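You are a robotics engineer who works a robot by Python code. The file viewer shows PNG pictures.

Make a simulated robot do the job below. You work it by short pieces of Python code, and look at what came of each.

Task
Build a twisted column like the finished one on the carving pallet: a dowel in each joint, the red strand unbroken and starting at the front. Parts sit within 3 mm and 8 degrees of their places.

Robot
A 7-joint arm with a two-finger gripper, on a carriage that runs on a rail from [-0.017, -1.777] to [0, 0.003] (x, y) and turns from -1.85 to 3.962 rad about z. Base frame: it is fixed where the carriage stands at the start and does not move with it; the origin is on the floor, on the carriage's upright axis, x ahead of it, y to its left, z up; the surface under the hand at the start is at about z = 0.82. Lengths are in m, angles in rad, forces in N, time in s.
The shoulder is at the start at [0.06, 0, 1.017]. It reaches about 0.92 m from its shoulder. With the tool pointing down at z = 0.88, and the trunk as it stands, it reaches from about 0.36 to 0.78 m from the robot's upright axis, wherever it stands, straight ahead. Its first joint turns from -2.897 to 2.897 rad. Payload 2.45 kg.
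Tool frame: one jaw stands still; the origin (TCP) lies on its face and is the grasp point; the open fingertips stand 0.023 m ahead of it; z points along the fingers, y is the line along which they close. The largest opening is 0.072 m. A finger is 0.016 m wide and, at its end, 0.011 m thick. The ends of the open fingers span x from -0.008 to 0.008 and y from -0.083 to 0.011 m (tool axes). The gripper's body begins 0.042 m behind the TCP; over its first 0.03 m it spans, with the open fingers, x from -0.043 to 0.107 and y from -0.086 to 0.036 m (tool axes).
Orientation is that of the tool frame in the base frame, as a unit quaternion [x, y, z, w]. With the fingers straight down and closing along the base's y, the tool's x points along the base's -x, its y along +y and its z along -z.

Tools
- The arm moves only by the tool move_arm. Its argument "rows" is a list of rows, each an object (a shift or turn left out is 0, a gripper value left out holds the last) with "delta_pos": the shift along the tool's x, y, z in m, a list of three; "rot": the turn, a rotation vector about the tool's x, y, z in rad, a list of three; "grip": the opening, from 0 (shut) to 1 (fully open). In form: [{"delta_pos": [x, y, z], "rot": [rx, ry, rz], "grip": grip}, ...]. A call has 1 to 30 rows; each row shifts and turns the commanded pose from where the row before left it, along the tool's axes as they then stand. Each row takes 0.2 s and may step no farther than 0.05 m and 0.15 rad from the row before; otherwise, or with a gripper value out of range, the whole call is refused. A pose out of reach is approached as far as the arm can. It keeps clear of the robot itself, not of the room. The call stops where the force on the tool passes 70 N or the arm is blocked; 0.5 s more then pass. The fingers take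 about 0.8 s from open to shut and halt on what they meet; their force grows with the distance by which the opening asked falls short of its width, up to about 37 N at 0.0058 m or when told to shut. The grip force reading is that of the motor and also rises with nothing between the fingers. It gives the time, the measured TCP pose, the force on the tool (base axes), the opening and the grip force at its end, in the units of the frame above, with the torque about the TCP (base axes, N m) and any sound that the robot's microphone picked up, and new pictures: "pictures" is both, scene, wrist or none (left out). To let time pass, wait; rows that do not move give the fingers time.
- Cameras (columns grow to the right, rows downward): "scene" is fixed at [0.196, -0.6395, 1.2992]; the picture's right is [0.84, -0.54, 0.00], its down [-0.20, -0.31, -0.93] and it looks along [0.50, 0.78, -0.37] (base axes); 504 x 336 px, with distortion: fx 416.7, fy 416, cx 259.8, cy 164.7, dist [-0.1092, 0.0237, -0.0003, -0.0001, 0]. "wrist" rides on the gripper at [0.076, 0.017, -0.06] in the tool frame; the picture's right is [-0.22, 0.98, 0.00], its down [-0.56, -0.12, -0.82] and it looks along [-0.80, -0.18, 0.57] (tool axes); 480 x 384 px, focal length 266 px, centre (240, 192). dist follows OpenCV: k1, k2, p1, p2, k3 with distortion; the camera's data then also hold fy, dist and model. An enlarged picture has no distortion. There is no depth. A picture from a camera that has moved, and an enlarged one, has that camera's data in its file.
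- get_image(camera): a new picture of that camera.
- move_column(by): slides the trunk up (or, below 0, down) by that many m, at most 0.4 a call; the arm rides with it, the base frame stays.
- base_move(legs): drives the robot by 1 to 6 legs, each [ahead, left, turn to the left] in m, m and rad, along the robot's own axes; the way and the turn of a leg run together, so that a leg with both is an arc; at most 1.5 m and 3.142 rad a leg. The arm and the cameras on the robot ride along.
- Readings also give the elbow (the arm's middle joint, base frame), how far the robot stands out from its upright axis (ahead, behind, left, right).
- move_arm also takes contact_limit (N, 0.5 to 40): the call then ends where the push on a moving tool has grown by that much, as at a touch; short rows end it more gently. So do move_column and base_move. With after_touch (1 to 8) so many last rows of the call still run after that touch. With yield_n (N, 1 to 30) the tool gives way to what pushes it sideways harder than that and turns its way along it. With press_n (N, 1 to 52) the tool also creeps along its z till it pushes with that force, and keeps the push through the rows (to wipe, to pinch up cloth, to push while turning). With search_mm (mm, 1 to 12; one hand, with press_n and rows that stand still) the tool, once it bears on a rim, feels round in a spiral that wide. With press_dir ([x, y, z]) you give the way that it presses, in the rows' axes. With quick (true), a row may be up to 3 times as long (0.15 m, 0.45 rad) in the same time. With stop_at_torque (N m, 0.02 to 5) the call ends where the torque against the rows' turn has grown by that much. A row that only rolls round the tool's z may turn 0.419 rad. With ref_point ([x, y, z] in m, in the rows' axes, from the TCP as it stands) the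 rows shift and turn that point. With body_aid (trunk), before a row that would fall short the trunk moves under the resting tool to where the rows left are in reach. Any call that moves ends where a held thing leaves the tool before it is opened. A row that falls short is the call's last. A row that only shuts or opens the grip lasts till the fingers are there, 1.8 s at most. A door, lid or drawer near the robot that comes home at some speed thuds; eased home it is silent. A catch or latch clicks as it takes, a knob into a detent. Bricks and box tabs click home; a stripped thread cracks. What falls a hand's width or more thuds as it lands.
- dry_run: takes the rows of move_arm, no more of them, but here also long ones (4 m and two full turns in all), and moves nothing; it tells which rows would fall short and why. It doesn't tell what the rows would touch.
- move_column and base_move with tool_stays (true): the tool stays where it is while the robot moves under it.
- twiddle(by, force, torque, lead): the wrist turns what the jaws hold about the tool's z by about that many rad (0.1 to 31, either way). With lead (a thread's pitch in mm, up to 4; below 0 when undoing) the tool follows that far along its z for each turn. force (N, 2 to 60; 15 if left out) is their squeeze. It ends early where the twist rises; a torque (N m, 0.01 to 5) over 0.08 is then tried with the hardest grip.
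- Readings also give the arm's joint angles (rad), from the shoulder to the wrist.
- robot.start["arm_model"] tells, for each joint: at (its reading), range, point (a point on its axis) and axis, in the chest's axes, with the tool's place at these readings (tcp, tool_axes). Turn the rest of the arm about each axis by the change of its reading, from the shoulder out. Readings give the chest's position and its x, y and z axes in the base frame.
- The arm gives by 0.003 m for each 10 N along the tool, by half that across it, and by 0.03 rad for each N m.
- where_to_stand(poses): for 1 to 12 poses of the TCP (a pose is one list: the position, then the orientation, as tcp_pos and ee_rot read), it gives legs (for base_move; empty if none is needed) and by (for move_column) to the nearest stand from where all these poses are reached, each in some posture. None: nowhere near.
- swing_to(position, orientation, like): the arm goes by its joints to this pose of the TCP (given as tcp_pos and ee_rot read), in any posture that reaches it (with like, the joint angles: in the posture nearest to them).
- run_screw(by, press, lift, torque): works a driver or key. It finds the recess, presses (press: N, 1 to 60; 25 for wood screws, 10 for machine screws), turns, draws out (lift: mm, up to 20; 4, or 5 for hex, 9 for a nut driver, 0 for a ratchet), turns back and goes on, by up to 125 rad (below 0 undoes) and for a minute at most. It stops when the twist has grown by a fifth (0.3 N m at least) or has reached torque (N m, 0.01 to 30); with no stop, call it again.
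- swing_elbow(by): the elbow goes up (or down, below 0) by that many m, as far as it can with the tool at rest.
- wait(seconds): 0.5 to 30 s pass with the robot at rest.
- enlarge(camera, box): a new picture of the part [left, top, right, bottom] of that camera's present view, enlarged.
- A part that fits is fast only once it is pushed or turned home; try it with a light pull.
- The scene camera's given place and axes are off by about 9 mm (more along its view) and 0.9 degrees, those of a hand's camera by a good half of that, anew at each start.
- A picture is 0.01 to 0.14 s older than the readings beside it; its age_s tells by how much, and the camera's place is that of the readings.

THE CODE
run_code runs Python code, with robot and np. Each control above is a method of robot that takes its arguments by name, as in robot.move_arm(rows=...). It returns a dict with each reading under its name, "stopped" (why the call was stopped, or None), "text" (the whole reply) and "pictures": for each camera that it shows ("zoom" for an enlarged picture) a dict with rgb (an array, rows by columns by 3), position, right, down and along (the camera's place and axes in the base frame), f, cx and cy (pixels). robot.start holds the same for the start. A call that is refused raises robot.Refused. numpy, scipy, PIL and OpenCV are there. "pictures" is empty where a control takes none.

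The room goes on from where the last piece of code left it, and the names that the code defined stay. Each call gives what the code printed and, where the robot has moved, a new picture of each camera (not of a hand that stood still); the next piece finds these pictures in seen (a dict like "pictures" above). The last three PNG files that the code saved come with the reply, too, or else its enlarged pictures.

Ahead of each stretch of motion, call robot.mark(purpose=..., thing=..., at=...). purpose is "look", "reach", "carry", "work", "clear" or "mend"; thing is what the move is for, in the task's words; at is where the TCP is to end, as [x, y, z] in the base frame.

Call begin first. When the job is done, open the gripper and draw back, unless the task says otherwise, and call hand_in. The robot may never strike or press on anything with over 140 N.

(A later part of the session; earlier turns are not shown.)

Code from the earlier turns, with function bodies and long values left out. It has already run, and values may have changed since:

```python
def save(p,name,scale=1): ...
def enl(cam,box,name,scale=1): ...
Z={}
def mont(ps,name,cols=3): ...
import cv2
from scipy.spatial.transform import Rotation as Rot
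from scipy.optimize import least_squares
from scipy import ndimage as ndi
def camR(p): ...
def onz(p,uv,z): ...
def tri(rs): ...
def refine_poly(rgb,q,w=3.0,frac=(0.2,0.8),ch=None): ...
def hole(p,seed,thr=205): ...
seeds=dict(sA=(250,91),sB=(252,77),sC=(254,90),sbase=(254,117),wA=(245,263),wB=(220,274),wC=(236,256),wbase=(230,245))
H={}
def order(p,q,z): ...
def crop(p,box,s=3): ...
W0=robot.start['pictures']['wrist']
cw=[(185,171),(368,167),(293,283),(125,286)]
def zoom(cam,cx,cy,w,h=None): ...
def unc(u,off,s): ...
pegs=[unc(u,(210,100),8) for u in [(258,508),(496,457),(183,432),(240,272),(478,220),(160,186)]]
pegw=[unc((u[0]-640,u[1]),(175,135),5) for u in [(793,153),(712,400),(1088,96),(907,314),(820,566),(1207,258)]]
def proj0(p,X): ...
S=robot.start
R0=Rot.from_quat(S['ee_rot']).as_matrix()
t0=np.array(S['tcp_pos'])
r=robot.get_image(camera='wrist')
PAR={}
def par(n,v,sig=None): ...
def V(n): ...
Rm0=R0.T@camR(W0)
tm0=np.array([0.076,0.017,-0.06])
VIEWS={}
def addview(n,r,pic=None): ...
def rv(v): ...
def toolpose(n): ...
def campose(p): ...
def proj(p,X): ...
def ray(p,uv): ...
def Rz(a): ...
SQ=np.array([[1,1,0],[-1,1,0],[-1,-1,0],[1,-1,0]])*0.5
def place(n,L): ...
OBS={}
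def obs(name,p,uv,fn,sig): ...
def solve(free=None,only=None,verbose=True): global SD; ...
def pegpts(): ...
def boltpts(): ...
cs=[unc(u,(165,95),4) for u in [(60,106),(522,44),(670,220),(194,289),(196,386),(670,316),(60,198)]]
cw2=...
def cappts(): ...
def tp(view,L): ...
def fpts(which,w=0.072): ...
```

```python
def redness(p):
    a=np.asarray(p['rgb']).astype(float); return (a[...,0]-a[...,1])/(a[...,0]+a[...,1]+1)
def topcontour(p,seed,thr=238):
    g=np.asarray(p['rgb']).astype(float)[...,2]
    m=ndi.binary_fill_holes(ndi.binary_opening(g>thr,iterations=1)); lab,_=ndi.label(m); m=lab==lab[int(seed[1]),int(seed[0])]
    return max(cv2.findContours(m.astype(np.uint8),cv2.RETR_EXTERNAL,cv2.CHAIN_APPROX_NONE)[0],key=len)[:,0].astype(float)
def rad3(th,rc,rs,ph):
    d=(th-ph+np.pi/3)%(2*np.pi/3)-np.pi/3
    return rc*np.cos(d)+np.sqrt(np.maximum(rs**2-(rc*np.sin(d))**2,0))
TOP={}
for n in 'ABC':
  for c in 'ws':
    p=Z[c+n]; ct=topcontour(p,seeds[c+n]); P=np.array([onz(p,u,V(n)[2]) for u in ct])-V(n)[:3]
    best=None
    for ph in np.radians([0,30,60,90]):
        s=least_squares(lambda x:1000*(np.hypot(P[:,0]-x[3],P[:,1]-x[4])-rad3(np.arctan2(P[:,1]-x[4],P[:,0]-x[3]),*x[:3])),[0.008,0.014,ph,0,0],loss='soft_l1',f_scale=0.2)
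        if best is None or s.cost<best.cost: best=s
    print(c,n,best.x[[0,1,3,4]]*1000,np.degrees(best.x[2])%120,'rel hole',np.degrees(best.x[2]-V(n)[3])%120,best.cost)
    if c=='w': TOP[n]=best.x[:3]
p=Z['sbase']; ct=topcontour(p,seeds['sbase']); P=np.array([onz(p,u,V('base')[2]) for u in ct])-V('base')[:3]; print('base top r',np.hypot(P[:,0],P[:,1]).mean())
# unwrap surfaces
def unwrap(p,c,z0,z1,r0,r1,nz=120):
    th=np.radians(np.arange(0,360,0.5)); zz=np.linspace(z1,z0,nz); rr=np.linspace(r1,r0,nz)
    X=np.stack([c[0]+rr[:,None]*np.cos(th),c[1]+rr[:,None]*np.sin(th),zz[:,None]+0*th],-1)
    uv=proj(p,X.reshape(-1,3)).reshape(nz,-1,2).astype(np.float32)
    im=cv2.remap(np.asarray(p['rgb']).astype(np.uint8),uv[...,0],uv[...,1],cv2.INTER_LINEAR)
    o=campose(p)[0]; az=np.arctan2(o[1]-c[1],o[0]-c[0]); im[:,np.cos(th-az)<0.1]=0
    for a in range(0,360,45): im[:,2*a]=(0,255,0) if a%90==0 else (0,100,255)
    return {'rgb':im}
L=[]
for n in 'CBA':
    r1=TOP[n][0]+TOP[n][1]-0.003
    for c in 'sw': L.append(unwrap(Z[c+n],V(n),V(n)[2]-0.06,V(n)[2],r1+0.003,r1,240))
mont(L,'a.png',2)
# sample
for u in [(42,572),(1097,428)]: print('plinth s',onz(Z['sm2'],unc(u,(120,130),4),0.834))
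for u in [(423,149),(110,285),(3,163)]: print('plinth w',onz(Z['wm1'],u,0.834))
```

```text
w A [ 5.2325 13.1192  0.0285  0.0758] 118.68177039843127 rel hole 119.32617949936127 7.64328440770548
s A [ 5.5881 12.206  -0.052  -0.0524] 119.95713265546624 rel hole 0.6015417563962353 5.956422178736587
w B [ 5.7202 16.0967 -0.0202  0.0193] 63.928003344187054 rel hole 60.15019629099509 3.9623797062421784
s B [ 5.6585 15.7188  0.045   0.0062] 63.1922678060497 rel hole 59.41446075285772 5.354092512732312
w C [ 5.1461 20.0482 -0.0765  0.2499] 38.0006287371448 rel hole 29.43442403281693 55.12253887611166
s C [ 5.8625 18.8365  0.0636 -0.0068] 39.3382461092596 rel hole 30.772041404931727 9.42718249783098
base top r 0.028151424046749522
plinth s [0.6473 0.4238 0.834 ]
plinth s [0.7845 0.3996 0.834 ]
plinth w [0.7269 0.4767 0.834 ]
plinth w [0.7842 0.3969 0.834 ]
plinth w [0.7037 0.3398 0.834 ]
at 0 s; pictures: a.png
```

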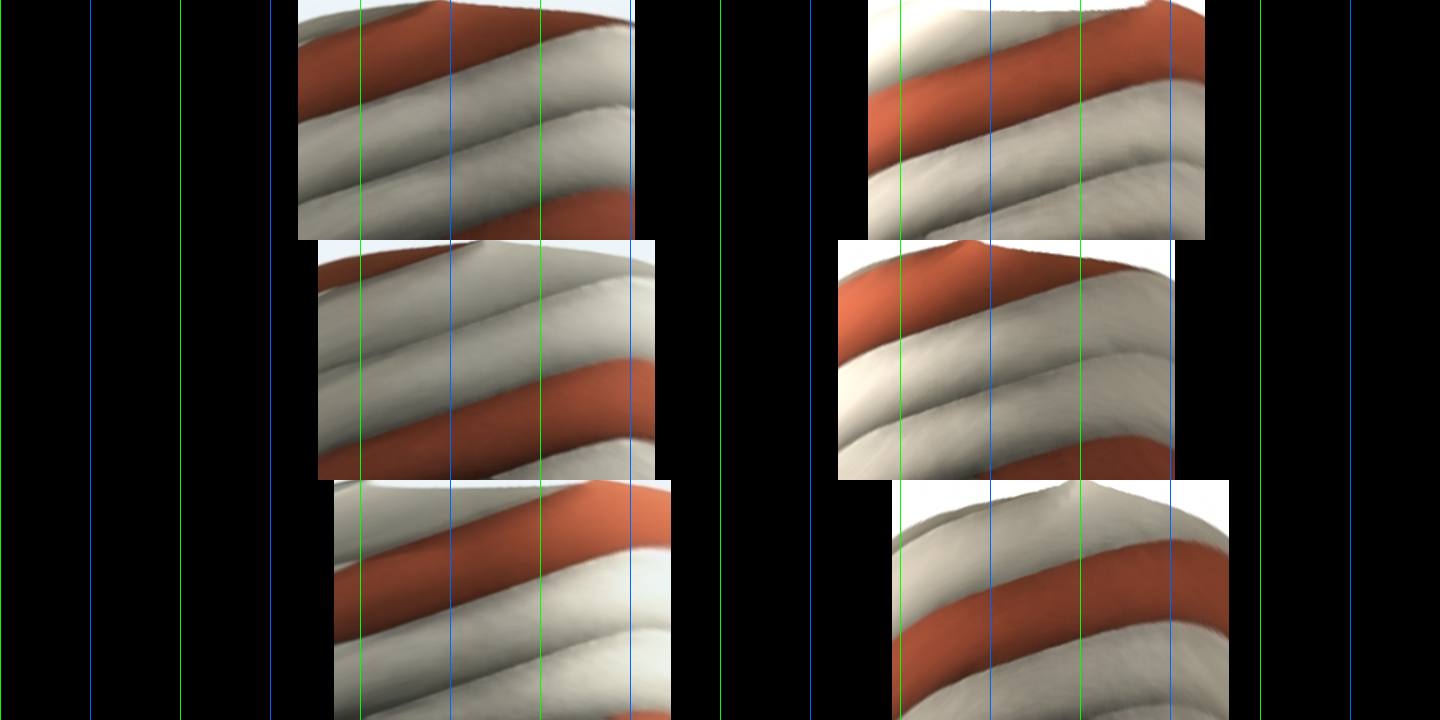

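```python
# rack and dowels from the scene picture
par('rack',(0.46,0.55,0.836,0)); par('rackd',(0.05,0.18,0.014)); par('dow',(0.012,0.02,0.04))
u5=lambda L:[unc(u,(140,60),5) for u in L]
def rackpts():
    w,l,h=V('rackd'); L=SQ*[w,l,0]; return place('rack',np.r_[L,L[[2,3]]-[0,0,h]])
obs('srack',Z['sd'],u5([(538,220),(66,301),(565,922),(1086,817),(587,1060),(1097,958)]),rackpts,0.7)
OBS['racktab']=(lambda:np.array([V('rack')[2]-V('rackd')[2]-(V('A')[2]-0.06)])/0.001,1)
def dowpts():
    s,h,pitch=V('dow'); out=[]
    for i in range(4):
        c=np.array([0,(i-1.5)*pitch,0]); out+= [c+SQ[2]*s, c+SQ[2]*s+[0,0,h], c+SQ[3]*s+[0,0,h], c+SQ[1]*s+[0,0,h]]
    return place('rack',np.array(out))
obs('sdow',Z['sd'],u5([(706,818),(688,614),(819,589),(645,573),(568,654),(549,456),(676,433),(509,418),(437,499),(417,307),(542,285),(382,270),(315,354),(294,168),(415,146),(261,133)]),dowpts,1.0)
solve(['rack','rackd','dow'],['srack','racktab','sdow'])
for u in [(169,45),(232,31),(328,40),(273,56)]: print('sample abacus',onz(Z['sm1'],u,1.097))
RD=np.diag([-1.,1,-1])
def Rt(psi): return Rz(psi)@RD
CMD=dict(p=np.array([0.3163,0.0893,1.1503]),R=Rt(0.),g=1.0)
def mkrows(P,Rs,G,p=None,R=None):
    p=CMD['p'] if p is None else p; R=CMD['R'] if R is None else R; rows=[]
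    for q,Rq,g in zip(P,Rs,G):
        row={'delta_pos':(R.T@(q-p)).tolist(),'rot':Rot.from_matrix(R.T@Rq).as_rotvec().tolist()}
        if g is not None: row['grip']=float(np.clip(g,0,1))
        rows.append(row); p,R=q,Rq
    return rows
def dry(seq):
    rows=mkrows([np.array(s[:3]) for s in seq],[Rt(np.radians(s[3])) for s in seq],[None]*len(seq))
    print(robot.dry_run(rows=rows)['text'])
D=[place('rack',[0,(i-1.5)*V('dow')[2],0])[0] for i in range(4)]; print(D)
dry([(0.59,0.135,0.93,-8),(0.59,0.135,0.87,-8),(0.59,0.135,0.93,-8),(0.5,0.334,0.93,0),(0.5,0.334,0.885,0),(0.5,0.334,0.93,0),(D[0][0],D[0][1],0.865,0),(D[3][0],D[3][1]+0.01,0.865,0),(D[3][0],D[3][1]+0.01,0.93,0),(0.5,0.31,1.13,0),(0.61,-0.05,0.95,99),(0.61,-0.05,0.87,99),(0.5,0.33,0.97,0),(0.46,0.07,0.95,-90),(0.46,0.07,0.87,-90),(0.48,0.2,1.0,0),(0.48,0.306,1.09,90),(0.644,0.29,0.87,79),(0.474,0.306,1.15,90)])
```

```text
rack [ 0.4735  0.5548  0.8366 -0.0074] +- [0.0006 0.0027 0.001  0.0015]
rackd [0.0496 0.1984 0.0147] +- [0.0003 0.0011 0.0004]
dow [0.0128 0.0213 0.0498] +- [0.0002 0.0002 0.0003]
{'srack': 0.5, 'racktab': 0.0, 'sdow': 0.3}
sample abacus [0.6873 0.4401 1.097 ]
sample abacus [0.7321 0.4635 1.097 ]
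sample abacus [0.7611 0.4173 1.097 ]
sample abacus [0.7168 0.3892 1.097 ]
[array([0.473 , 0.4801, 0.8366]), array([0.4734, 0.5299, 0.8366]), array([0.4737, 0.5796, 0.8366]), array([0.4741, 0.6294, 0.8366])]
would fall short: row 8, 9, 10 (row 8: the arm is stretched; short by 0.032 m and 0.0 rad; another posture of the arm reaches the last pose; with body_aid the robot looks for a place from which the rows are in reach)
at 0 s; pictures: scene, wrist
```

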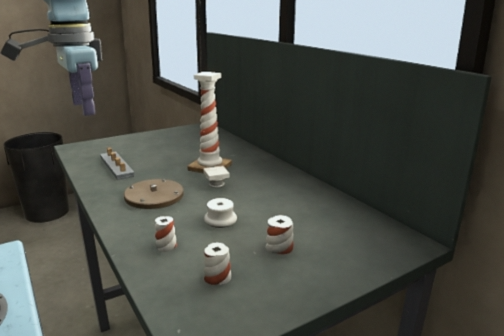

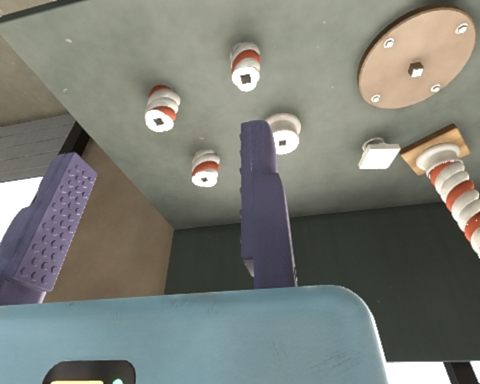

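```python
def pose(s): return [float(x) for x in s[:3]]+Rot.from_matrix(Rt(np.radians(s[3]))).as_quat().tolist()
ALL=[(0.59,0.135,0.87,-8),(0.5,0.334,0.885,0),(0.474,0.645,0.862,0),(0.474,0.645,0.92,0),(0.5,0.31,1.13,0),(0.61,-0.05,0.87,99),(0.46,0.07,0.87,-90),(0.48,0.306,1.09,90),(0.644,0.29,0.87,79),(0.474,0.306,1.15,90),(0.48,-0.05,0.87,4)]
print(robot.where_to_stand(poses=[pose(s) for s in ALL]))
AM=S['arm_model']
def fk(q):
    R=np.eye(3); t=np.zeros(3); pts=[]
    for a,p,ax,qq in zip(AM['at'],AM['point'],AM['axis'],q):
        p=np.array(p); ax=np.array(ax)/np.linalg.norm(ax); pts.append(R@p+t)
        Rj=rv(ax*(qq-a)); t=t+R@(p-Rj@p); R=R@Rj
    return R@np.array(AM['tcp'])+t,R@np.array(AM['tool_axes']).T,pts
def ik(s,q0,head=0,dz=0):
    Rb=Rz(head); c=np.array([0,0,1.016+dz]); P=Rb.T@(np.array(s[:3])-c); Rr=Rb.T@Rt(np.radians(s[3]))
    lo,hi=np.array(AM['range']).T
    def f(q):
        t,R,_=fk(q); return np.r_[t-P,0.3*Rot.from_matrix(R@Rr.T).as_rotvec(),0.002*(q-q0)]
    r=least_squares(f,np.clip(q0,lo+1e-3,hi-1e-3),bounds=(lo,hi)); return r.x,np.linalg.norm(r.fun[:6])
for head,dz in [(0,0),(0.5,0),(0.7,0),(0.9,0),(0.7,-0.1),(0.7,0.05)]:
    print(head,dz)
    for s in [ALL[2],ALL[3],ALL[4],ALL[5]]:
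        q,e=ik(s,np.array(AM['at']),head,dz); print('  ',s,q.round(2),round(e,4))
```

```text
{'stopped': None, 'text': 'legs: None\nby: None', 'legs': None, 'by': None, 'pictures': {}}
0 0
   (0.474, 0.645, 0.862, 0) [-1.01  1.44 -0.15  0.21 -0.38  1.73  0.45] 0.0281
   (0.474, 0.645, 0.92, 0) [-1.02  1.36 -0.17  0.21 -0.41  1.83  0.4 ] 0.0317
   (0.5, 0.31, 1.13, 0) [-0.69  0.47 -0.11  1.38 -0.4   1.55  0.12] 0.0
   (0.61, -0.05, 0.87, 99) [ 0.32  0.82  0.35  1.66 -0.6   0.86 -1.74] 0.0001
0.5 0
   (0.474, 0.645, 0.862, 0) [-0.49  1.44 -0.17  0.22 -0.38  1.77  0.4 ] 0.011
   (0.474, 0.645, 0.92, 0) [-0.49  1.36 -0.19  0.22 -0.41  1.87  0.35] 0.0148
   (0.5, 0.31, 1.13, 0) [-0.25  0.45 -0.28  1.42 -0.32  1.53  0.01] 0.0
   (0.61, -0.05, 0.87, 99) [ 0.81  0.82  0.27  1.61 -0.52  0.87 -1.87] 0.0001
0.7 0
   (0.474, 0.645, 0.862, 0) [-0.27  1.44 -0.18  0.22 -0.37  1.78  0.38] 0.0074
   (0.474, 0.645, 0.92, 0) [-0.28  1.36 -0.2   0.22 -0.4   1.88  0.33] 0.0112
   (0.5, 0.31, 1.13, 0) [-0.07  0.46 -0.35  1.42 -0.29  1.54 -0.04] 0.0
   (0.61, -0.05, 0.87, 99) [ 1.    0.83  0.23  1.58 -0.48  0.89 -1.92] 0.0001
0.9 0
   (0.474, 0.645, 0.862, 0) [-0.06  1.44 -0.19  0.22 -0.37  1.78  0.36] 0.0059
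   (0.474, 0.645, 0.92, 0) [-0.06  1.36 -0.21  0.22 -0.4   1.88  0.31] 0.0097
   (0.5, 0.31, 1.13, 0) [ 0.12  0.47 -0.41  1.41 -0.27  1.55 -0.09] 0.0
   (0.61, -0.05, 0.87, 99) [ 1.19  0.85  0.2   1.53 -0.45  0.91 -1.98] 0.0001
0.7 -0.1
   (0.474, 0.645, 0.862, 0) [-0.28  1.31 -0.22  0.22 -0.42  1.95  0.3 ] 0.0163
   (0.474, 0.645, 0.92, 0) [-0.28  1.23 -0.24  0.21 -0.45  2.04  0.25] 0.0267
   (0.5, 0.31, 1.13, 0) [-0.04  0.45 -0.34  1.12 -0.49  1.94 -0.2 ] 0.0001
   (0.61, -0.05, 0.87, 99) [ 0.93  0.68  0.11  1.51 -0.39  1.12 -2.12] 0.0001
0.7 0.05
   (0.474, 0.645, 0.862, 0) [-0.27  1.5  -0.16  0.22 -0.35  1.69  0.42] 0.0072
   (0.474, 0.645, 0.92, 0) [-0.27  1.43 -0.18  0.22 -0.38  1.79  0.38] 0.0077
   (0.5, 0.31, 1.13, 0) [-0.07  0.49 -0.34  1.53 -0.22  1.37  0.01] 0.0
   (0.61, -0.05, 0.87, 99) [ 1.02  0.93  0.27  1.58 -0.55  0.79 -1.83] 0.0001
at 0 s; pictures: scene, wrist
```

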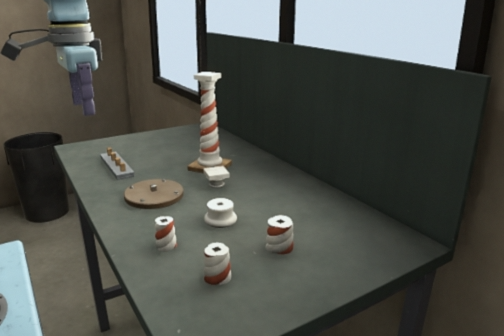

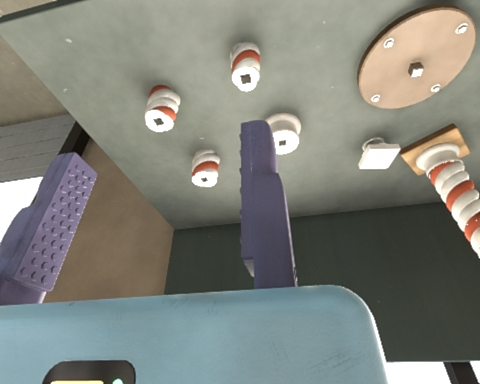

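```python
from scipy.spatial.transform import Slerp
LOG=[]
def show(r):
    Rm=Rot.from_quat(r['ee_rot']).as_matrix()
    print('t',r['t'],'stop',r['stopped'],'tcp',r['tcp_pos'],'meas-cmd mm',((np.array(r['tcp_pos'])-CMD['p'])*1000).round(1),'deg',np.degrees(Rot.from_matrix(Rm@CMD['R'].T).as_rotvec()).round(2))
    print('  F',r['wrist_force'],'T',r['wrist_torque'],'w',r['width'],'gf',r['grip_force'],'q',r['joint angles'],'chest',r['chest position'],{k:v for k,v in r.items() if k not in S})
def run(P,Rs,G,**kw):
    rows=mkrows(P,Rs,G); r=robot.move_arm(rows=rows,**kw)
    CMD['p']=np.array(P[-1],float); CMD['R']=Rs[-1]
    for g in G:
        if g is not None: CMD['g']=g
    show(r); LOG.append((dict(CMD),r)); global LAST; LAST=r
    return r
def plan(wps,R1=None,g1=None,rad=0.03,vmax=0.042,acc=0.014,turn=(0,1),gspan=(0,1),wmax=0.13):
    pts=[CMD['p']]+[np.array(w,float) for w in wps]
    C=[pts[0]]
    for i in range(1,len(pts)-1):
        a,b,c=pts[i-1:i+2]; la,lc=np.linalg.norm(b-a),np.linalg.norm(c-b)
        r_=rad[i-1] if hasattr(rad,'__len__') else rad
        p0=b+(a-b)/la*min(r_,la*(0.5 if i>1 else 0.95)); p2=b+(c-b)/lc*min(r_,lc*(0.5 if i<len(pts)-2 else 0.95))
        C+=[(1-t)**2*p0+2*t*(1-t)*b+t*t*p2 for t in np.linspace(0,1,20)]
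    C=np.array(C+[pts[-1]]); s=np.r_[0,np.cumsum(np.linalg.norm(np.diff(C,axis=0),axis=1)+1e-9)]; L=s[-1]
    R1=CMD['R'] if R1 is None else R1
    rvec=Rot.from_matrix(R1@CMD['R'].T).as_rotvec() if np.shape(R1)==(3,3) else np.array(R1,float)
    ang=np.linalg.norm(rvec)
    def ramp(u,sp):
        x=np.clip((u-sp[0])/(sp[1]-sp[0]),0,1); return x if sp==(0,1) else 0.5*x+0.5*x*x*(3-2*x)
    for N in range(1,31):
        k=np.arange(1,N+1); v=np.minimum(np.minimum(k-0.4,N+1-k-0.6)*acc,vmax)
        if v.sum()<L and N<30: continue
        u=np.cumsum(v)/v.sum(); w=ramp(u,turn)
        if np.max(np.diff(np.r_[0,w]))*ang<=wmax: break
    P=[np.array([np.interp(x*L,s,C[:,j]) for j in range(3)]) for x in u]
    Rs=[rv(rvec*x)@CMD['R'] for x in w]
    G=[None]*N if g1 is None else [g1 if x>=gspan[0] else None for x in u]
    return P,Rs,G
def go(wps,R1=None,g1=None,rad=0.03,vmax=0.042,acc=0.014,turn=(0,1),gspan=(0,1),wmax=0.13,**kw):
    return run(*plan(wps,R1,g1,rad,vmax,acc,turn,gspan,wmax),**kw)
psi=V('base')[3]-V('peg')[3]; R=Rt(psi)
gp=V('base')[:3]+R[:,1]*0.029+[0,0,0.005]
robot.mark(purpose='reach',thing='base of the column',at=gp.tolist())
r=go([gp+R[:,1]*0.004+[0,0,0.05]],R,pictures='wrist')
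addview('1',r,r['pictures']['wrist'])
def chk(n):
    w=VIEWS[n];p=w['pic']; t,Rf,_=fk(w['r']['joint angles'])
    print('mount',w['R'].T@(p['position']-w['t']),np.degrees(Rot.from_matrix(Rm0.T@w['R'].T@camR(p)).as_rotvec()),'fk-meas',(t+[0,0,1.017]-w['t'])*1000,np.degrees(Rot.from_matrix(Rf@w['R'].T).as_rotvec()))
chk('0');chk('1')
```

```text
t 2.9 stop None tcp [0.592, 0.1385, 0.9208] meas-cmd mm [ 0.4 -0.6  2. ] deg [-0.11  0.12  0.01]
  F [0.3, 0.1, -0.3] T [-0.01, -0.01, -0.01] w 0.0722 gf 0.0 q [-0.386, 0.714, -0.197, 1.642, -0.07, 0.939, -0.007] chest [0.0008, -0.0007, 1.016] {"joints allow a turn about the tool's z of": [4.712, -3.665]}
mount [ 0.0754  0.0184 -0.0583] [ 0. -0.  0.] fk-meas [ 0.1867  0.3673 -0.3313] [ 0.0123 -0.021  -0.1687]
mount [ 0.0757  0.0183 -0.0583] [-0.1015  0.1848 -0.1967] fk-meas [ 0.079   0.9145 -1.0922] [ 0.0768 -0.0192  0.1246]
at 3 s; pictures: scene, wrist
```

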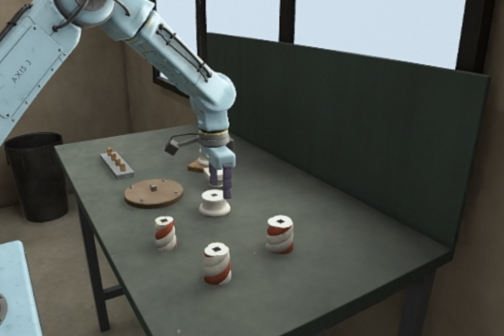

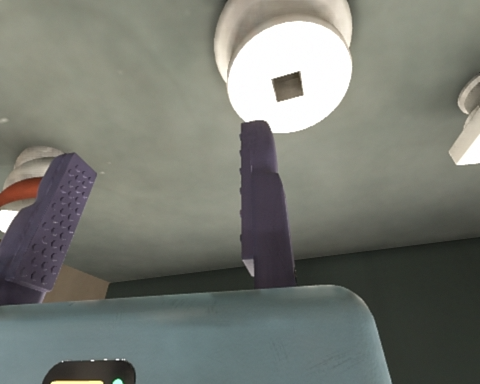

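```python
print(r['text'])
CUR='1'
def zw(cx,cy,w=80):
    p=zoom('wrist',cx,cy,w); p['view']=CUR; return p
a=np.asarray(S['pictures']['scene']['rgb']).astype(int); b=np.asarray(seen['scene']['rgb']).astype(int)
mont([crop({'rgb':np.clip(np.abs(a-b)*3,0,255)},(80,50,330,300),4)],'a.png',1)
Z['sbase1']=zoom('scene',217,195,84); Z['wbase1']=zw(288,80,150); Z['wbase1h']=zw(288,86,80); Z['wcap1']=zw(450,125,120); Z['wC1']=zw(45,185,120)
mont([Z[k] for k in ['sbase1','wbase1','wbase1h','wcap1','wC1']],'b.png')
mont([crop(Z['sbase1'],(130,0,400,332),3)],'c.png',1)
```

```text
t: 2.9
tcp_pos: [0.592, 0.1385, 0.9208]
ee_rot: [0.066, 0.998, -0.001, -0.001]
wrist_force: [0.3, 0.1, -0.3]
wrist_torque: [-0.01, -0.01, -0.01]
width: 0.0722
grip_force: 0.0
joint angles: [-0.386, 0.714, -0.197, 1.642, -0.07, 0.939, -0.007]
elbow: [0.3343, 0.104, 1.2995]
joints allow a turn about the tool's z of: [4.712, -3.665]
trunk travel left (down, up): [-0.5, 0.09]
robot x, y, heading: [0.0003, -0.0016, 0.0]
stands out: [0.648, 0.228, 0.236, 1.988]
chest position: [0.0008, -0.0007, 1.016]
chest axes: [[1.0, 0.0, 0.0], [0.0, 1.0, 0.0], [0.0, 0.0, 1.0]]
at 3 s; pictures: a.png, b.png, c.png
```

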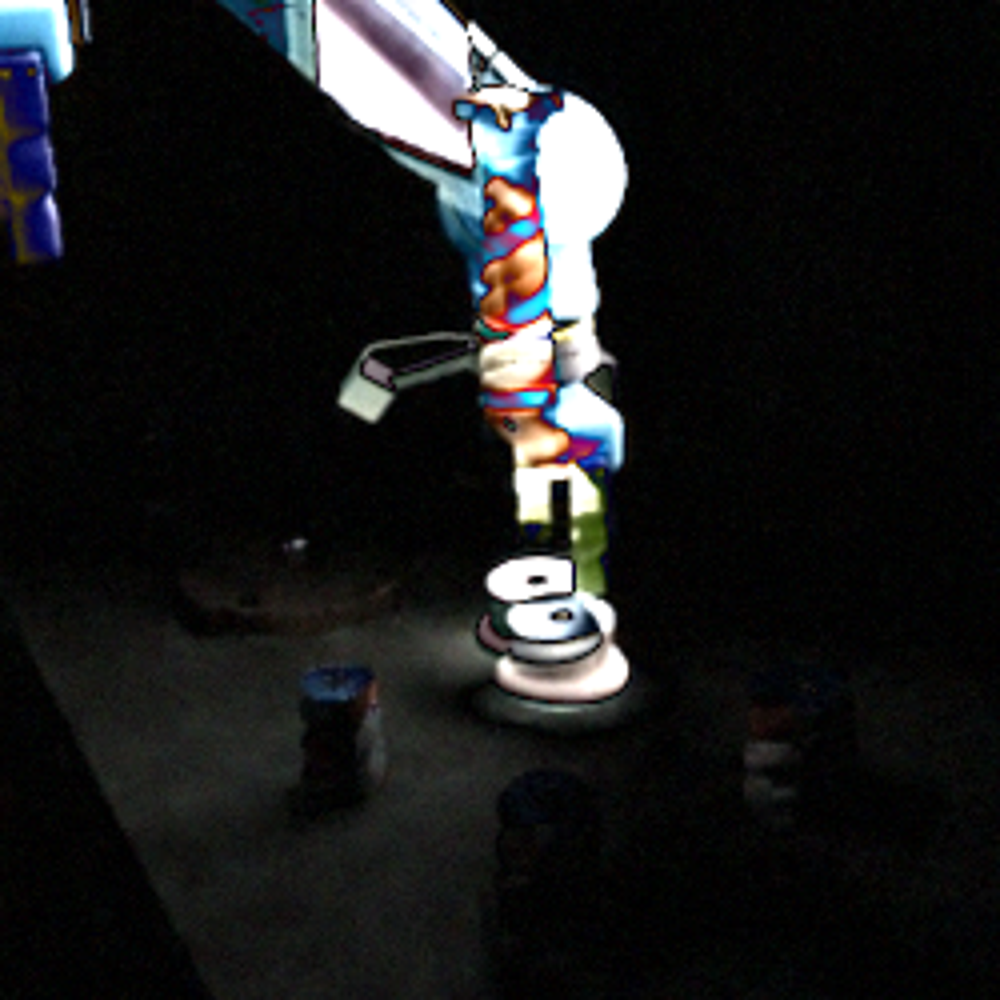

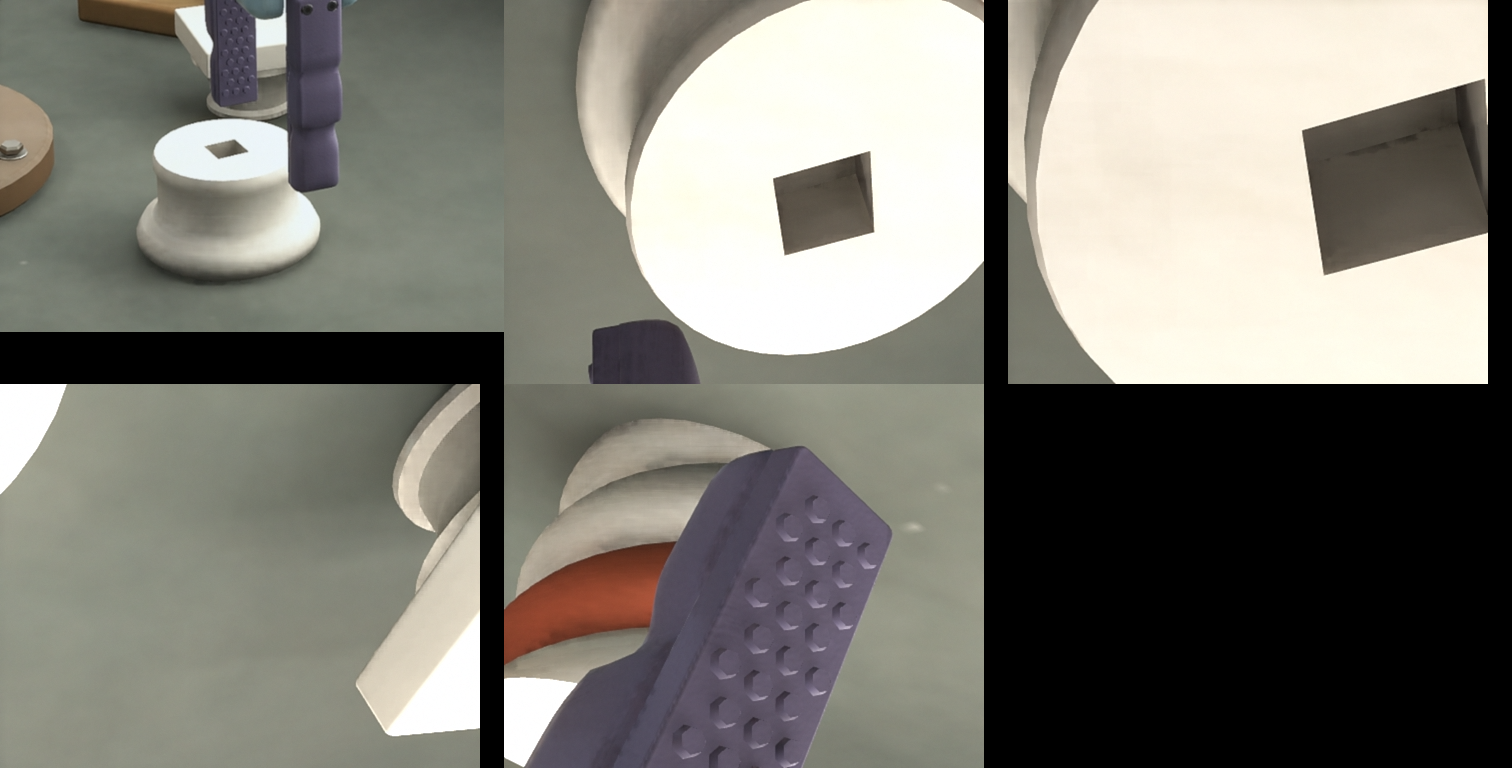

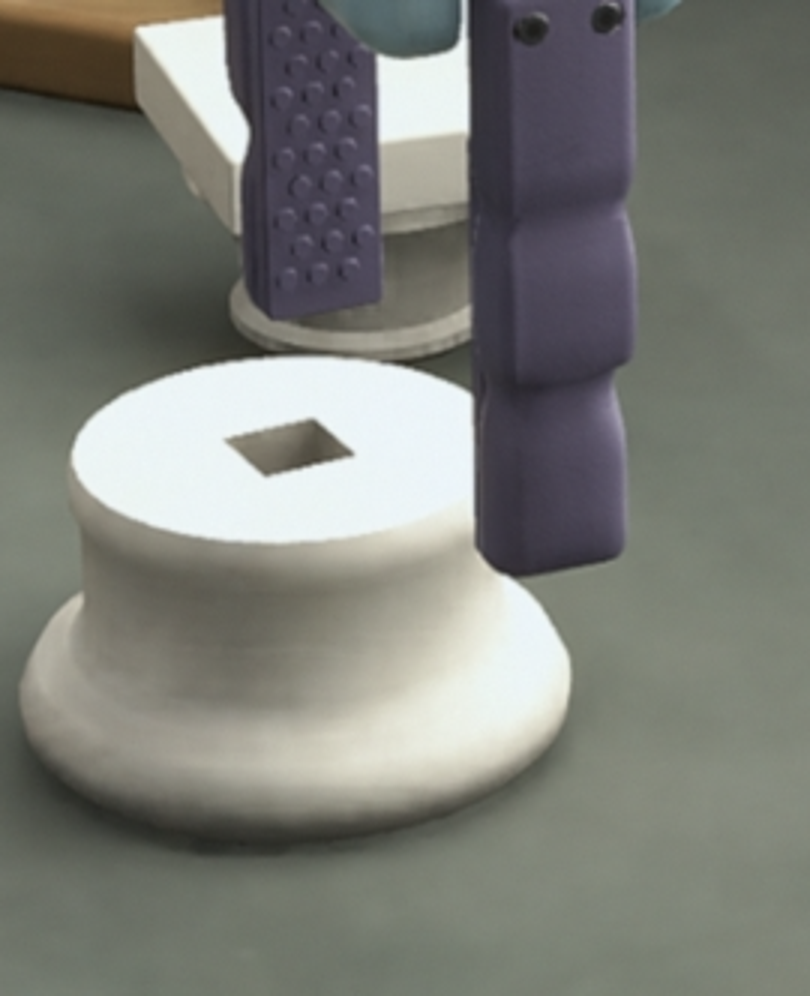

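```python
import time
for k in range(3):
    p=zw(313,80,80); print(hole(p,(240,200)).round(1).tolist(),p['age_s']); time.sleep(0.5)
Z['wbase1h']=p
Z['sbase1']=zoom('scene',217,195,84)
mont([robot.get_image(camera='wrist')['pictures']['wrist'],p,Z['sbase1']],'a.png')
```

```text
[[326.5, 114.1], [334.1, 267.2], [165.5, 311.0], [143.4, 165.9]] 0.025
[[326.5, 114.1], [334.1, 267.2], [165.5, 311.0], [143.4, 165.9]] 0.025
[[326.5, 114.2], [334.0, 267.1], [165.5, 310.9], [143.5, 165.9]] 0.025
at 3 s; pictures: a.png
```

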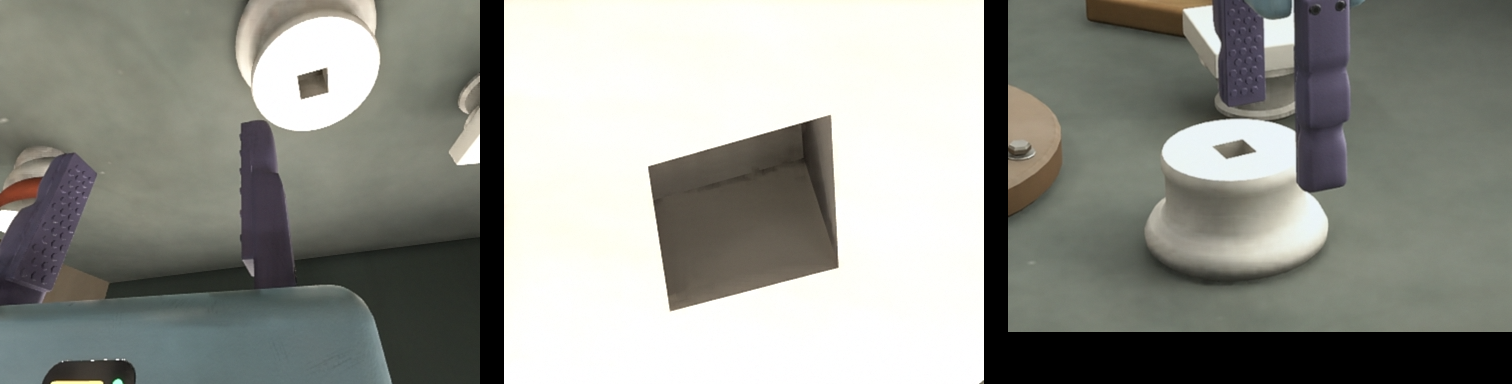

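```python
tm0=np.array([0.0755,0.0183,-0.0583])
def newview(n):
    global CUR; CUR=n
    p=robot.get_image(camera='wrist')['pictures']['wrist']; p['cam']='wrist'; p['view']=n
    setview(n,p,LAST); return p
def setview(n,p,r):
    R=camR(p)@Rm0.T; t=p['position']-R@tm0
    VIEWS[n]=dict(t=t,R=R,pic=p,r={k:v for k,v in r.items() if k!='pictures'},cmd=dict(CMD))
    par('v_'+n,np.zeros(6),[.0005]*3+[.002]*3)
    tf,Rf,_=fk(r['joint angles']); tf=tf+np.array(r['chest position'])-[0.0008,-0.0007,-0.001]
    print('view',n,t,'pic-cmd',((t-CMD['p'])*1000).round(1),np.degrees(Rot.from_matrix(R@CMD['R'].T).as_rotvec()).round(2),'pic-read',((t-r['tcp_pos'])*1000).round(1),'pic-fk',((t-tf)*1000).round(1),np.degrees(Rot.from_matrix(R@Rf.T).as_rotvec()).round(2))
setview('0',W0,S); newview('1')
par('base1',(0.59,0.16,0.864,-0.1))
def addhole(name,p,seed,obj,sig,thr=205):
    q=hole(p,seed,thr); P=np.array([onz(p,u,V(obj)[2]) for u in q]); c=P.mean(0)
    a=(np.arctan2(*(P-c)[:,1::-1].T)-V(obj)[3])%(2*np.pi); q=q[np.argsort(a)]
    print(name,'centre',c,'yaw',np.degrees(np.sort(a).mean()-np.pi+V(obj)[3]).round(2))
    obs(name,p,q,lambda:place(obj,SQ*V('hs')),sig); return q
addhole('wbase1',Z['wbase1h'],(240,200),'base1',1.0); addhole('sbase1',Z['sbase1'],(227,149),'base1',0.6)
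OBS['b1z']=(lambda:np.array([V('base')[2]-V('base1')[2]])/0.0001,1)
obs('sf1',Z['sbase1'],[unc(u,(130,0),3) for u in [(272,320),(381,302)]],lambda:tp('1',fpts(['f+','f-'])),1.0)
obs('wcap1',Z['wcap1'],[(388,353),(354,301)],lambda:cappts()[[2,5]],2.0)
solve()
b=place('base1',SQ*V('hs'))
for u,i in [((302,162),0),((150,202),3)]: print('floor',tri([ray(Z['wbase1h'],u),(b[i],np.array([0,0,1.]))]))
```

```text
view 0 [0.3162 0.0894 1.1511] pic-cmd [-275.4  -49.8  232.3] [0.   0.   7.69] pic-read [0.1 0.1 0. ] pic-fk [-0.1 -0.3  0.3] [-0.01  0.02  0.17]
view 1 [0.5922 0.1386 0.9208] pic-cmd [ 0.6 -0.5  2. ] [-0.18  0.02  0.26] pic-read [ 0.2  0.1 -0. ] pic-fk [ 0.2 -0.8  1.1] [-0.15 -0.08  0.13]
wbase1 centre [0.6008 0.1716 0.864 ] yaw -2.09
sbase1 centre [0.6003 0.1694 0.864 ] yaw -2.48
sc [ 0.002   0.0068  0.0052 -0.0027  0.0124 -0.0111] +- [0.0025 0.0017 0.0019 0.0017 0.0027 0.0015]
wc [-0.0034  0.0002  0.0028  0.002   0.0055 -0.0019] +- [0.0004 0.0005 0.0007 0.0023 0.0026 0.0023]
v_0 [-0.      0.0001  0.0001 -0.0003  0.0003 -0.0002] +- [0.0005 0.0005 0.0005 0.0017 0.0018 0.0016]
hs [0.0135] +- [0.0001]
A [ 0.4419  0.069   0.8815 -0.0115] +- [0.0005 0.0005 0.0008 0.0069]
B [ 0.4831 -0.0769  0.8815  0.0657] +- [0.0007 0.0006 0.0008 0.0075]
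C [ 0.6381 -0.055   0.8815  0.1493] +- [0.0008 0.0007 0.0008 0.0096]
base [ 0.5884  0.1065  0.8635 -0.14  ] +- [0.0006 0.0006 0.0008 0.0095]
peg [ 0.5025  0.3063  0.8377 -0.0074] +- [0.0008 0.001  0.001  0.0084]
pegd [0.013  0.0142] +- [0.0001 0.0002]
bolt [ 0.0877  0.0008 -0.0003] +- [0.0004 0.0003 0.0085]
cap [ 0.6727  0.2849  0.8625 -0.1954] +- [0.001  0.001  0.001  0.0041]
capd [0.0556 0.0118] +- [0.0002 0.0002]
tab [ 0.9353 -0.2599  0.8219] +- [0.0023 0.0015 0.0016]
fing [0.0077 0.0004 0.023 ] +- [0.0002 0.0002 0.0005]
rack [ 0.4746  0.5562  0.8363 -0.0079] +- [0.0016 0.0038 0.0013 0.0033]
rackd [0.0497 0.1992 0.0147] +- [0.0003 0.0018 0.0004]
dow [0.0129 0.0213 0.05  ] +- [0.0002 0.0002 0.0005]
v_1 [ 0.     -0.0001 -0.      0.0006 -0.0003  0.0005] +- [0.0005 0.0005 0.0005 0.0019 0.0019 0.0018]
base1 [ 0.6019  0.1704  0.8634 -0.0372] +- [0.0006 0.0006 0.0008 0.0053]
{'sA': 0.3, 'wA': 0.2, 'sB': 0.1, 'wB': 0.1, 'sC': 0.2, 'wC': 0.4, 'sbase': 0.3, 'wbase': 0.6, 'eqh': 0.0, 'speg': 0.6, 'wpeg': 0.3, 'sbolt': 0.2, 'wbolt': 0.4, 'scap': 0.6, 'wcap': 0.5, 'stab': 0.4, 'wtab': 0.4, 'wf2': 0.3, 'wf1': 0.1, 'sf': 0.5, 'srack': 0.5, 'racktab': 0.0, 'sdow': 0.3, 'wbase1': 0.4, 'sbase1': 0.3, 'b1z': 0.3, 'sf1': 0.5, 'wcap1': 0.4}
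floor (array([0.6089, 0.1769, 0.8485]), [np.float64(7.01837640936691e-05), np.float64(7.018376409361184e-05)])
floor (array([0.6084, 0.1637, 0.8482]), [np.float64(0.00030544946740702943), np.float64(0.00030544946740701333)])
at 3 s; pictures: none, as the robot has not moved
```

```python
def fullcam(): 
    p=dict(VIEWS[CUR]['pic']); return p
def zwat(X,w=80):
    uv=proj(fullcam(),X)[0]; return zw(uv[0],uv[1],w)
SC=dict(S['pictures']['scene']); SC['cam']='scene'
def zsat(X,w=84):
    uv=proj(SC,X)[0]; x=(uv-[SC['cx'],SC['cy']])/SC['f']; r2=x@x; x=x*(1-0.1092*r2+0.0237*r2*r2); uv=x*SC['f']+[SC['cx'],SC['cy']]
    return zoom('scene',uv[0],uv[1],w)
R=Rt(V('base1')[3]-V('peg')[3]); gp=V('base1')[:3]+R[:,1]*0.0295+[0,0,0.005]
robot.mark(purpose='reach',thing='base of the column',at=gp.tolist())
r=go([gp+R[:,1]*0.003+[0,0,0.032]],R)
newview('2'); p=zwat(V('base1')[:3],100); addhole('wbase2',p,(240,192),'base1',1.0)
print(OBS['wbase2'][0]())
```

```text
t 4.8 stop None tcp [0.6036, 0.2034, 0.9008] meas-cmd mm [0.8 0.5 0.4] deg [-0.23  0.12 -0.35]
  F [-0.7, -0.5, -0.3] T [0.0, 0.0, 0.03] w 0.0722 gf 0.1 q [-0.463, 0.799, -0.169, 1.524, -0.099, 0.976, 0.01] chest [0.0009, -0.0007, 1.016] {"joints allow a turn about the tool's z of": [4.712, -3.665]}
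view 2 [0.603  0.2005 0.9015] pic-cmd [ 0.1 -2.3  1.1] [-0.26  0.12 -0.12] pic-read [-0.6 -2.9  0.7] pic-fk [ 0.3 -2.4  0.2] [-0.09 -0.05  0.1 ]
wbase2 centre [0.6013 0.1696 0.8634] yaw -2.11
[10.0308  3.1231 10.7955  2.9386  9.9962  2.983   9.3632  2.9281]
at 5 s; pictures: scene, wrist, 049_zoom.png
```

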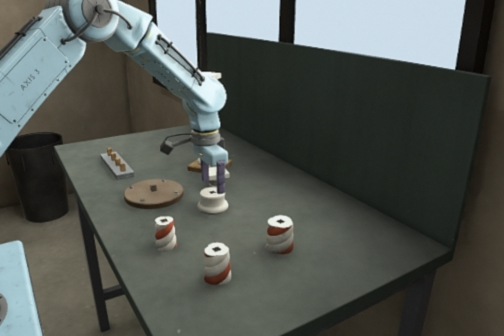

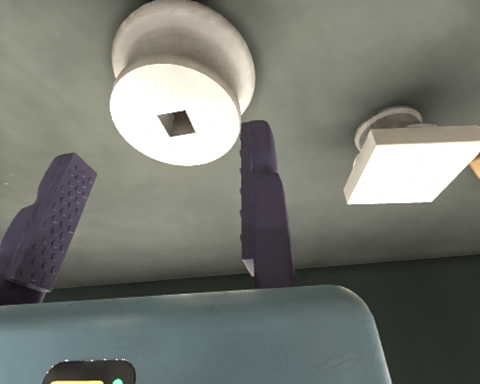

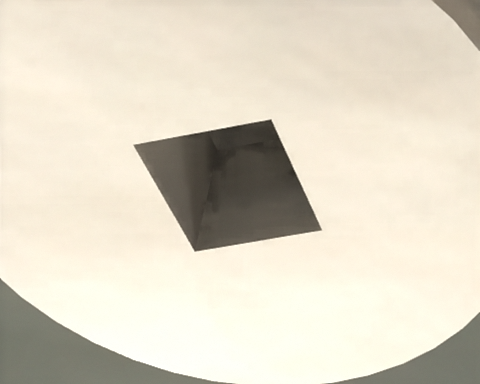

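```python
off=np.array([0.0001,0.0003,0.0007]); CMD['p']=CMD['p']+off
VIEWS['0']['cmd']=dict(p=np.array([0.3163,0.0893,1.1503]),R=Rt(0.))
for n in '012': VIEWS[n]['cmd']['p']=VIEWS[n]['cmd']['p']+off
def fkpose(r):
    tf,Rf,_=fk(r['joint angles']); dz=r['chest position'][2]-1.016
    U,_,Vt=np.linalg.svd(Rf)
    return tf+[0,0,1.017+(dz if abs(dz)>0.0003 else 0)],U@Vt
def fuse(n,wc=0.5):
    w=VIEWS[n]; tf,Rf=fkpose(w['r']); c=w['cmd']; Rp=camR(w['pic'])@Rm0.T
    d=Rot.from_matrix(Rf@c['R'].T).as_rotvec(); dp=Rot.from_matrix(Rp@c['R'].T).as_rotvec()
    w['t']=tf*(1-wc)+c['p']*wc; w['R']=rv((0.6*d+0.4*dp)*(1-wc))@c['R']
    par('v_'+n,np.zeros(6),[.0003]*3+[.001]*3)
    print('view',n,w['t'],'fk-cmd',((tf-c['p'])*1000).round(1),np.degrees(d).round(2),'pic-cmd',((w['pic']['position']-Rp@tm0-c['p'])*1000).round(1),np.degrees(dp).round(2))
def newview(n,wc=0.5):
    global CUR; CUR=n
    p=robot.get_image(camera='wrist')['pictures']['wrist']; p['cam']='wrist'; p['view']=n
    VIEWS[n]=dict(pic=p,r={k:v for k,v in LAST.items() if k!='pictures'},cmd=dict(CMD)); fuse(n,wc); return p
for n in '012': fuse(n)
def overlay(p,Xs,col=(255,0,255),s=1):
    im=np.asarray(p['rgb']).astype(np.uint8).copy()
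    if s!=1: im=cv2.resize(im,None,fx=s,fy=s,interpolation=cv2.INTER_CUBIC)
    for u in proj(p,Xs):
        u=(u+0.5)*s-0.5
        if np.all(np.abs(u)<5000): cv2.circle(im,(int(round(u[0]*16)),int(round(u[1]*16))),32,col,-1,cv2.LINE_AA,4)
    return {'rgb':im}
solve(verbose=['wc','sc','base1','peg','cap','v_1','v_2','fing'])
Z['wcap2']=zwat(V('cap')[:3]-[0,0,0.01],160); Z['s2']=zsat(V('base1')[:3]+[0,0,0.01])
mont([overlay(Z['wcap2'],cappts(),s=2),overlay(Z['s2'],np.r_[tp('2',fpts(['f+','f-','m+','m-'])),place('base1',SQ*V('hs'))],s=2)],'a.png',2)
```

```text
view 0 [0.3163 0.0896 1.1509] fk-cmd [-0.1  0.1 -0.2] [ 0.01 -0.02 -0.05] pic-cmd [-0.2 -0.2  0.1] [0.   0.   0.11]
view 1 [0.5919 0.1394 0.9196] fk-cmd [ 0.4 -0.   0.3] [-0.03  0.1   0.14] pic-cmd [ 0.5 -0.8  1.3] [-0.18  0.02  0.26]
view 2 [0.6028 0.2031 0.9012] fk-cmd [-0.3 -0.2  0.2] [-0.18  0.17 -0.22] pic-cmd [ 0.  -2.6  0.4] [-0.26  0.12 -0.12]
sc [ 0.0036  0.0075  0.0053 -0.0027  0.0101 -0.0107] +- [0.0021 0.0015 0.0014 0.0015 0.0022 0.0013]
wc [-0.0035  0.0005  0.0024  0.0039  0.008  -0.0039] +- [0.0003 0.0005 0.0006 0.0014 0.0017 0.0019]
peg [ 0.5019  0.3076  0.8366 -0.0062] +- [0.0006 0.0007 0.0008 0.0082]
cap [ 0.6724  0.2864  0.8615 -0.1938] +- [0.0007 0.0007 0.0008 0.0037]
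fing [0.0077 0.0005 0.023 ] +- [0.0002 0.0002 0.0005]
v_1 [ 0.0002  0.0001  0.0001  0.0001 -0.0001  0.0003] +- [0.0002 0.0003 0.0003 0.001  0.001  0.001 ]
base1 [ 0.6016  0.1717  0.8623 -0.0362] +- [0.0004 0.0003 0.0006 0.004 ]
v_2 [-0.0001 -0.0002  0.     -0.0001  0.     -0.0001] +- [0.0003 0.0003 0.0003 0.001  0.001  0.001 ]
{'sA': 0.3, 'wA': 0.2, 'sB': 0.1, 'wB': 0.2, 'sC': 0.2, 'wC': 0.4, 'sbase': 0.3, 'wbase': 0.6, 'eqh': 0.4, 'speg': 0.6, 'wpeg': 0.3, 'sbolt': 0.2, 'wbolt': 0.4, 'scap': 0.6, 'wcap': 0.5, 'stab': 0.4, 'wtab': 0.4, 'wf2': 0.3, 'wf1': 0.2, 'sf': 0.3, 'srack': 0.5, 'racktab': 0.0, 'sdow': 0.3, 'wbase1': 0.5, 'sbase1': 0.4, 'b1z': 0.4, 'sf1': 0.6, 'wcap1': 0.3, 'wbase2': 0.2}
at 5 s; pictures: none, as the robot has not moved
```

View /workdir/runs/start0/a.png

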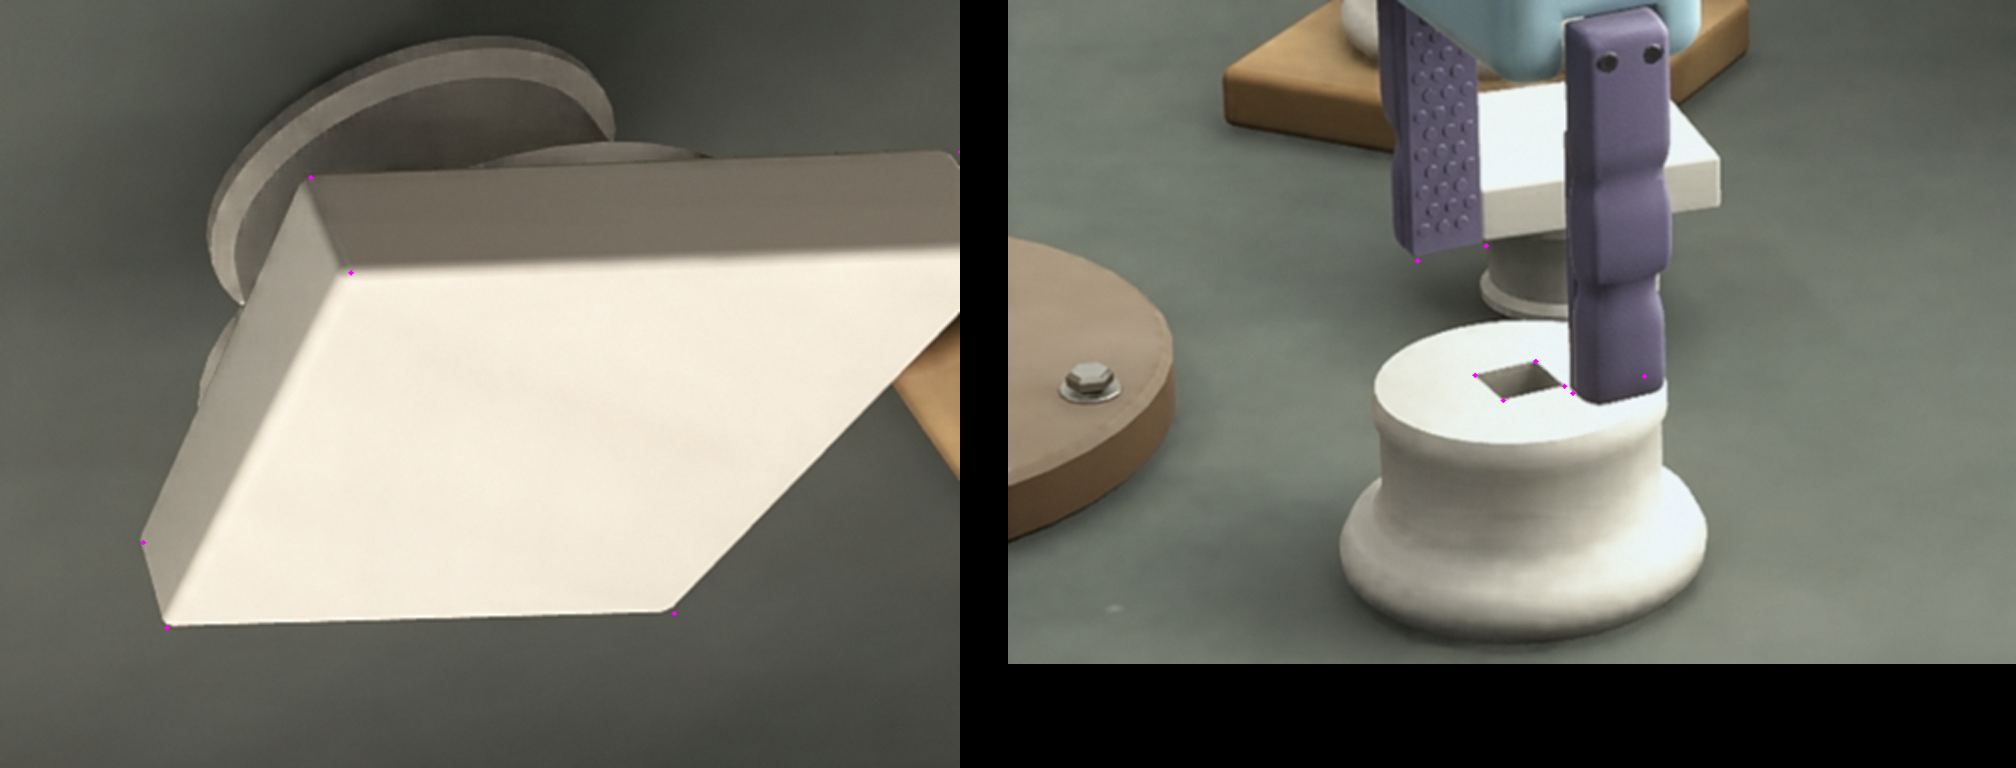

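```python
u2=lambda L,ox=0,oy=0:[unc((u[0]-ox,u[1]-oy),(0,0),2) for u in L]
obs('wcap2',Z['wcap2'],u2([(672,611),(166,627),(350,275),(309,177),(141,541)]),lambda:cappts()[[1,2,3,4,5]],1.0)
obs('sf2',Z['s2'],u2([(1413,257),(1483,243)],1008),lambda:tp('2',fpts(['f+','f-'])),1.0)
solve(verbose=['base1','peg'])
R=CMD['R']; gp=V('base1')[:3]+R[:,1]*0.0290+[0,0,0.006]
robot.mark(purpose='reach',thing='base of the column',at=gp.tolist())
P,Rs,G=plan([gp+R[:,1]*0.002+[0,0,0.008],gp],R,rad=0.005,acc=0.007)
r=run(P+[gp],Rs+[R],G+[0.0])
newview('3',0.3)
```

```text
peg [ 0.5024  0.3078  0.8361 -0.0065] +- [0.0005 0.0006 0.0007 0.0082]
base1 [ 0.6019  0.1715  0.8619 -0.0363] +- [0.0003 0.0003 0.0006 0.004 ]
{'sA': 0.4, 'wA': 0.2, 'sB': 0.1, 'wB': 0.2, 'sC': 0.2, 'wC': 0.5, 'sbase': 0.3, 'wbase': 0.6, 'eqh': 0.5, 'speg': 0.6, 'wpeg': 0.3, 'sbolt': 0.3, 'wbolt': 0.4, 'scap': 0.6, 'wcap': 0.5, 'stab': 0.5, 'wtab': 0.5, 'wf2': 0.2, 'wf1': 0.2, 'sf': 0.4, 'srack': 0.5, 'racktab': 0.0, 'sdow': 0.3, 'wbase1': 0.4, 'sbase1': 0.4, 'b1z': 0.4, 'sf1': 0.6, 'wcap1': 0.4, 'wbase2': 0.3, 'wcap2': 0.5, 'sf2': 0.6}
t 7.4 stop None tcp [0.604, 0.2003, 0.8679] meas-cmd mm [ 1.2 -0.2 -0. ] deg [-0.11  0.12 -0.01]
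  F [0.4, -0.7, 0.7] T [-0.01, 0.01, -0.02] w 0.0567 gf 36.0 q [-0.449, 0.85, -0.155, 1.538, -0.07, 0.897, 0.017] chest [0.0008, -0.0008, 1.016] {"joints allow a turn about the tool's z of": [4.712, -3.665]}
view 3 [0.6033 0.2002 0.8678] fk-cmd [ 0.7 -0.4 -0.2] [-0.11  0.16  0.15] pic-cmd [ 0.5 -0.3 -0.1] [-0.12  0.18  0.24]
at 7 s; pictures: scene, wrist
```

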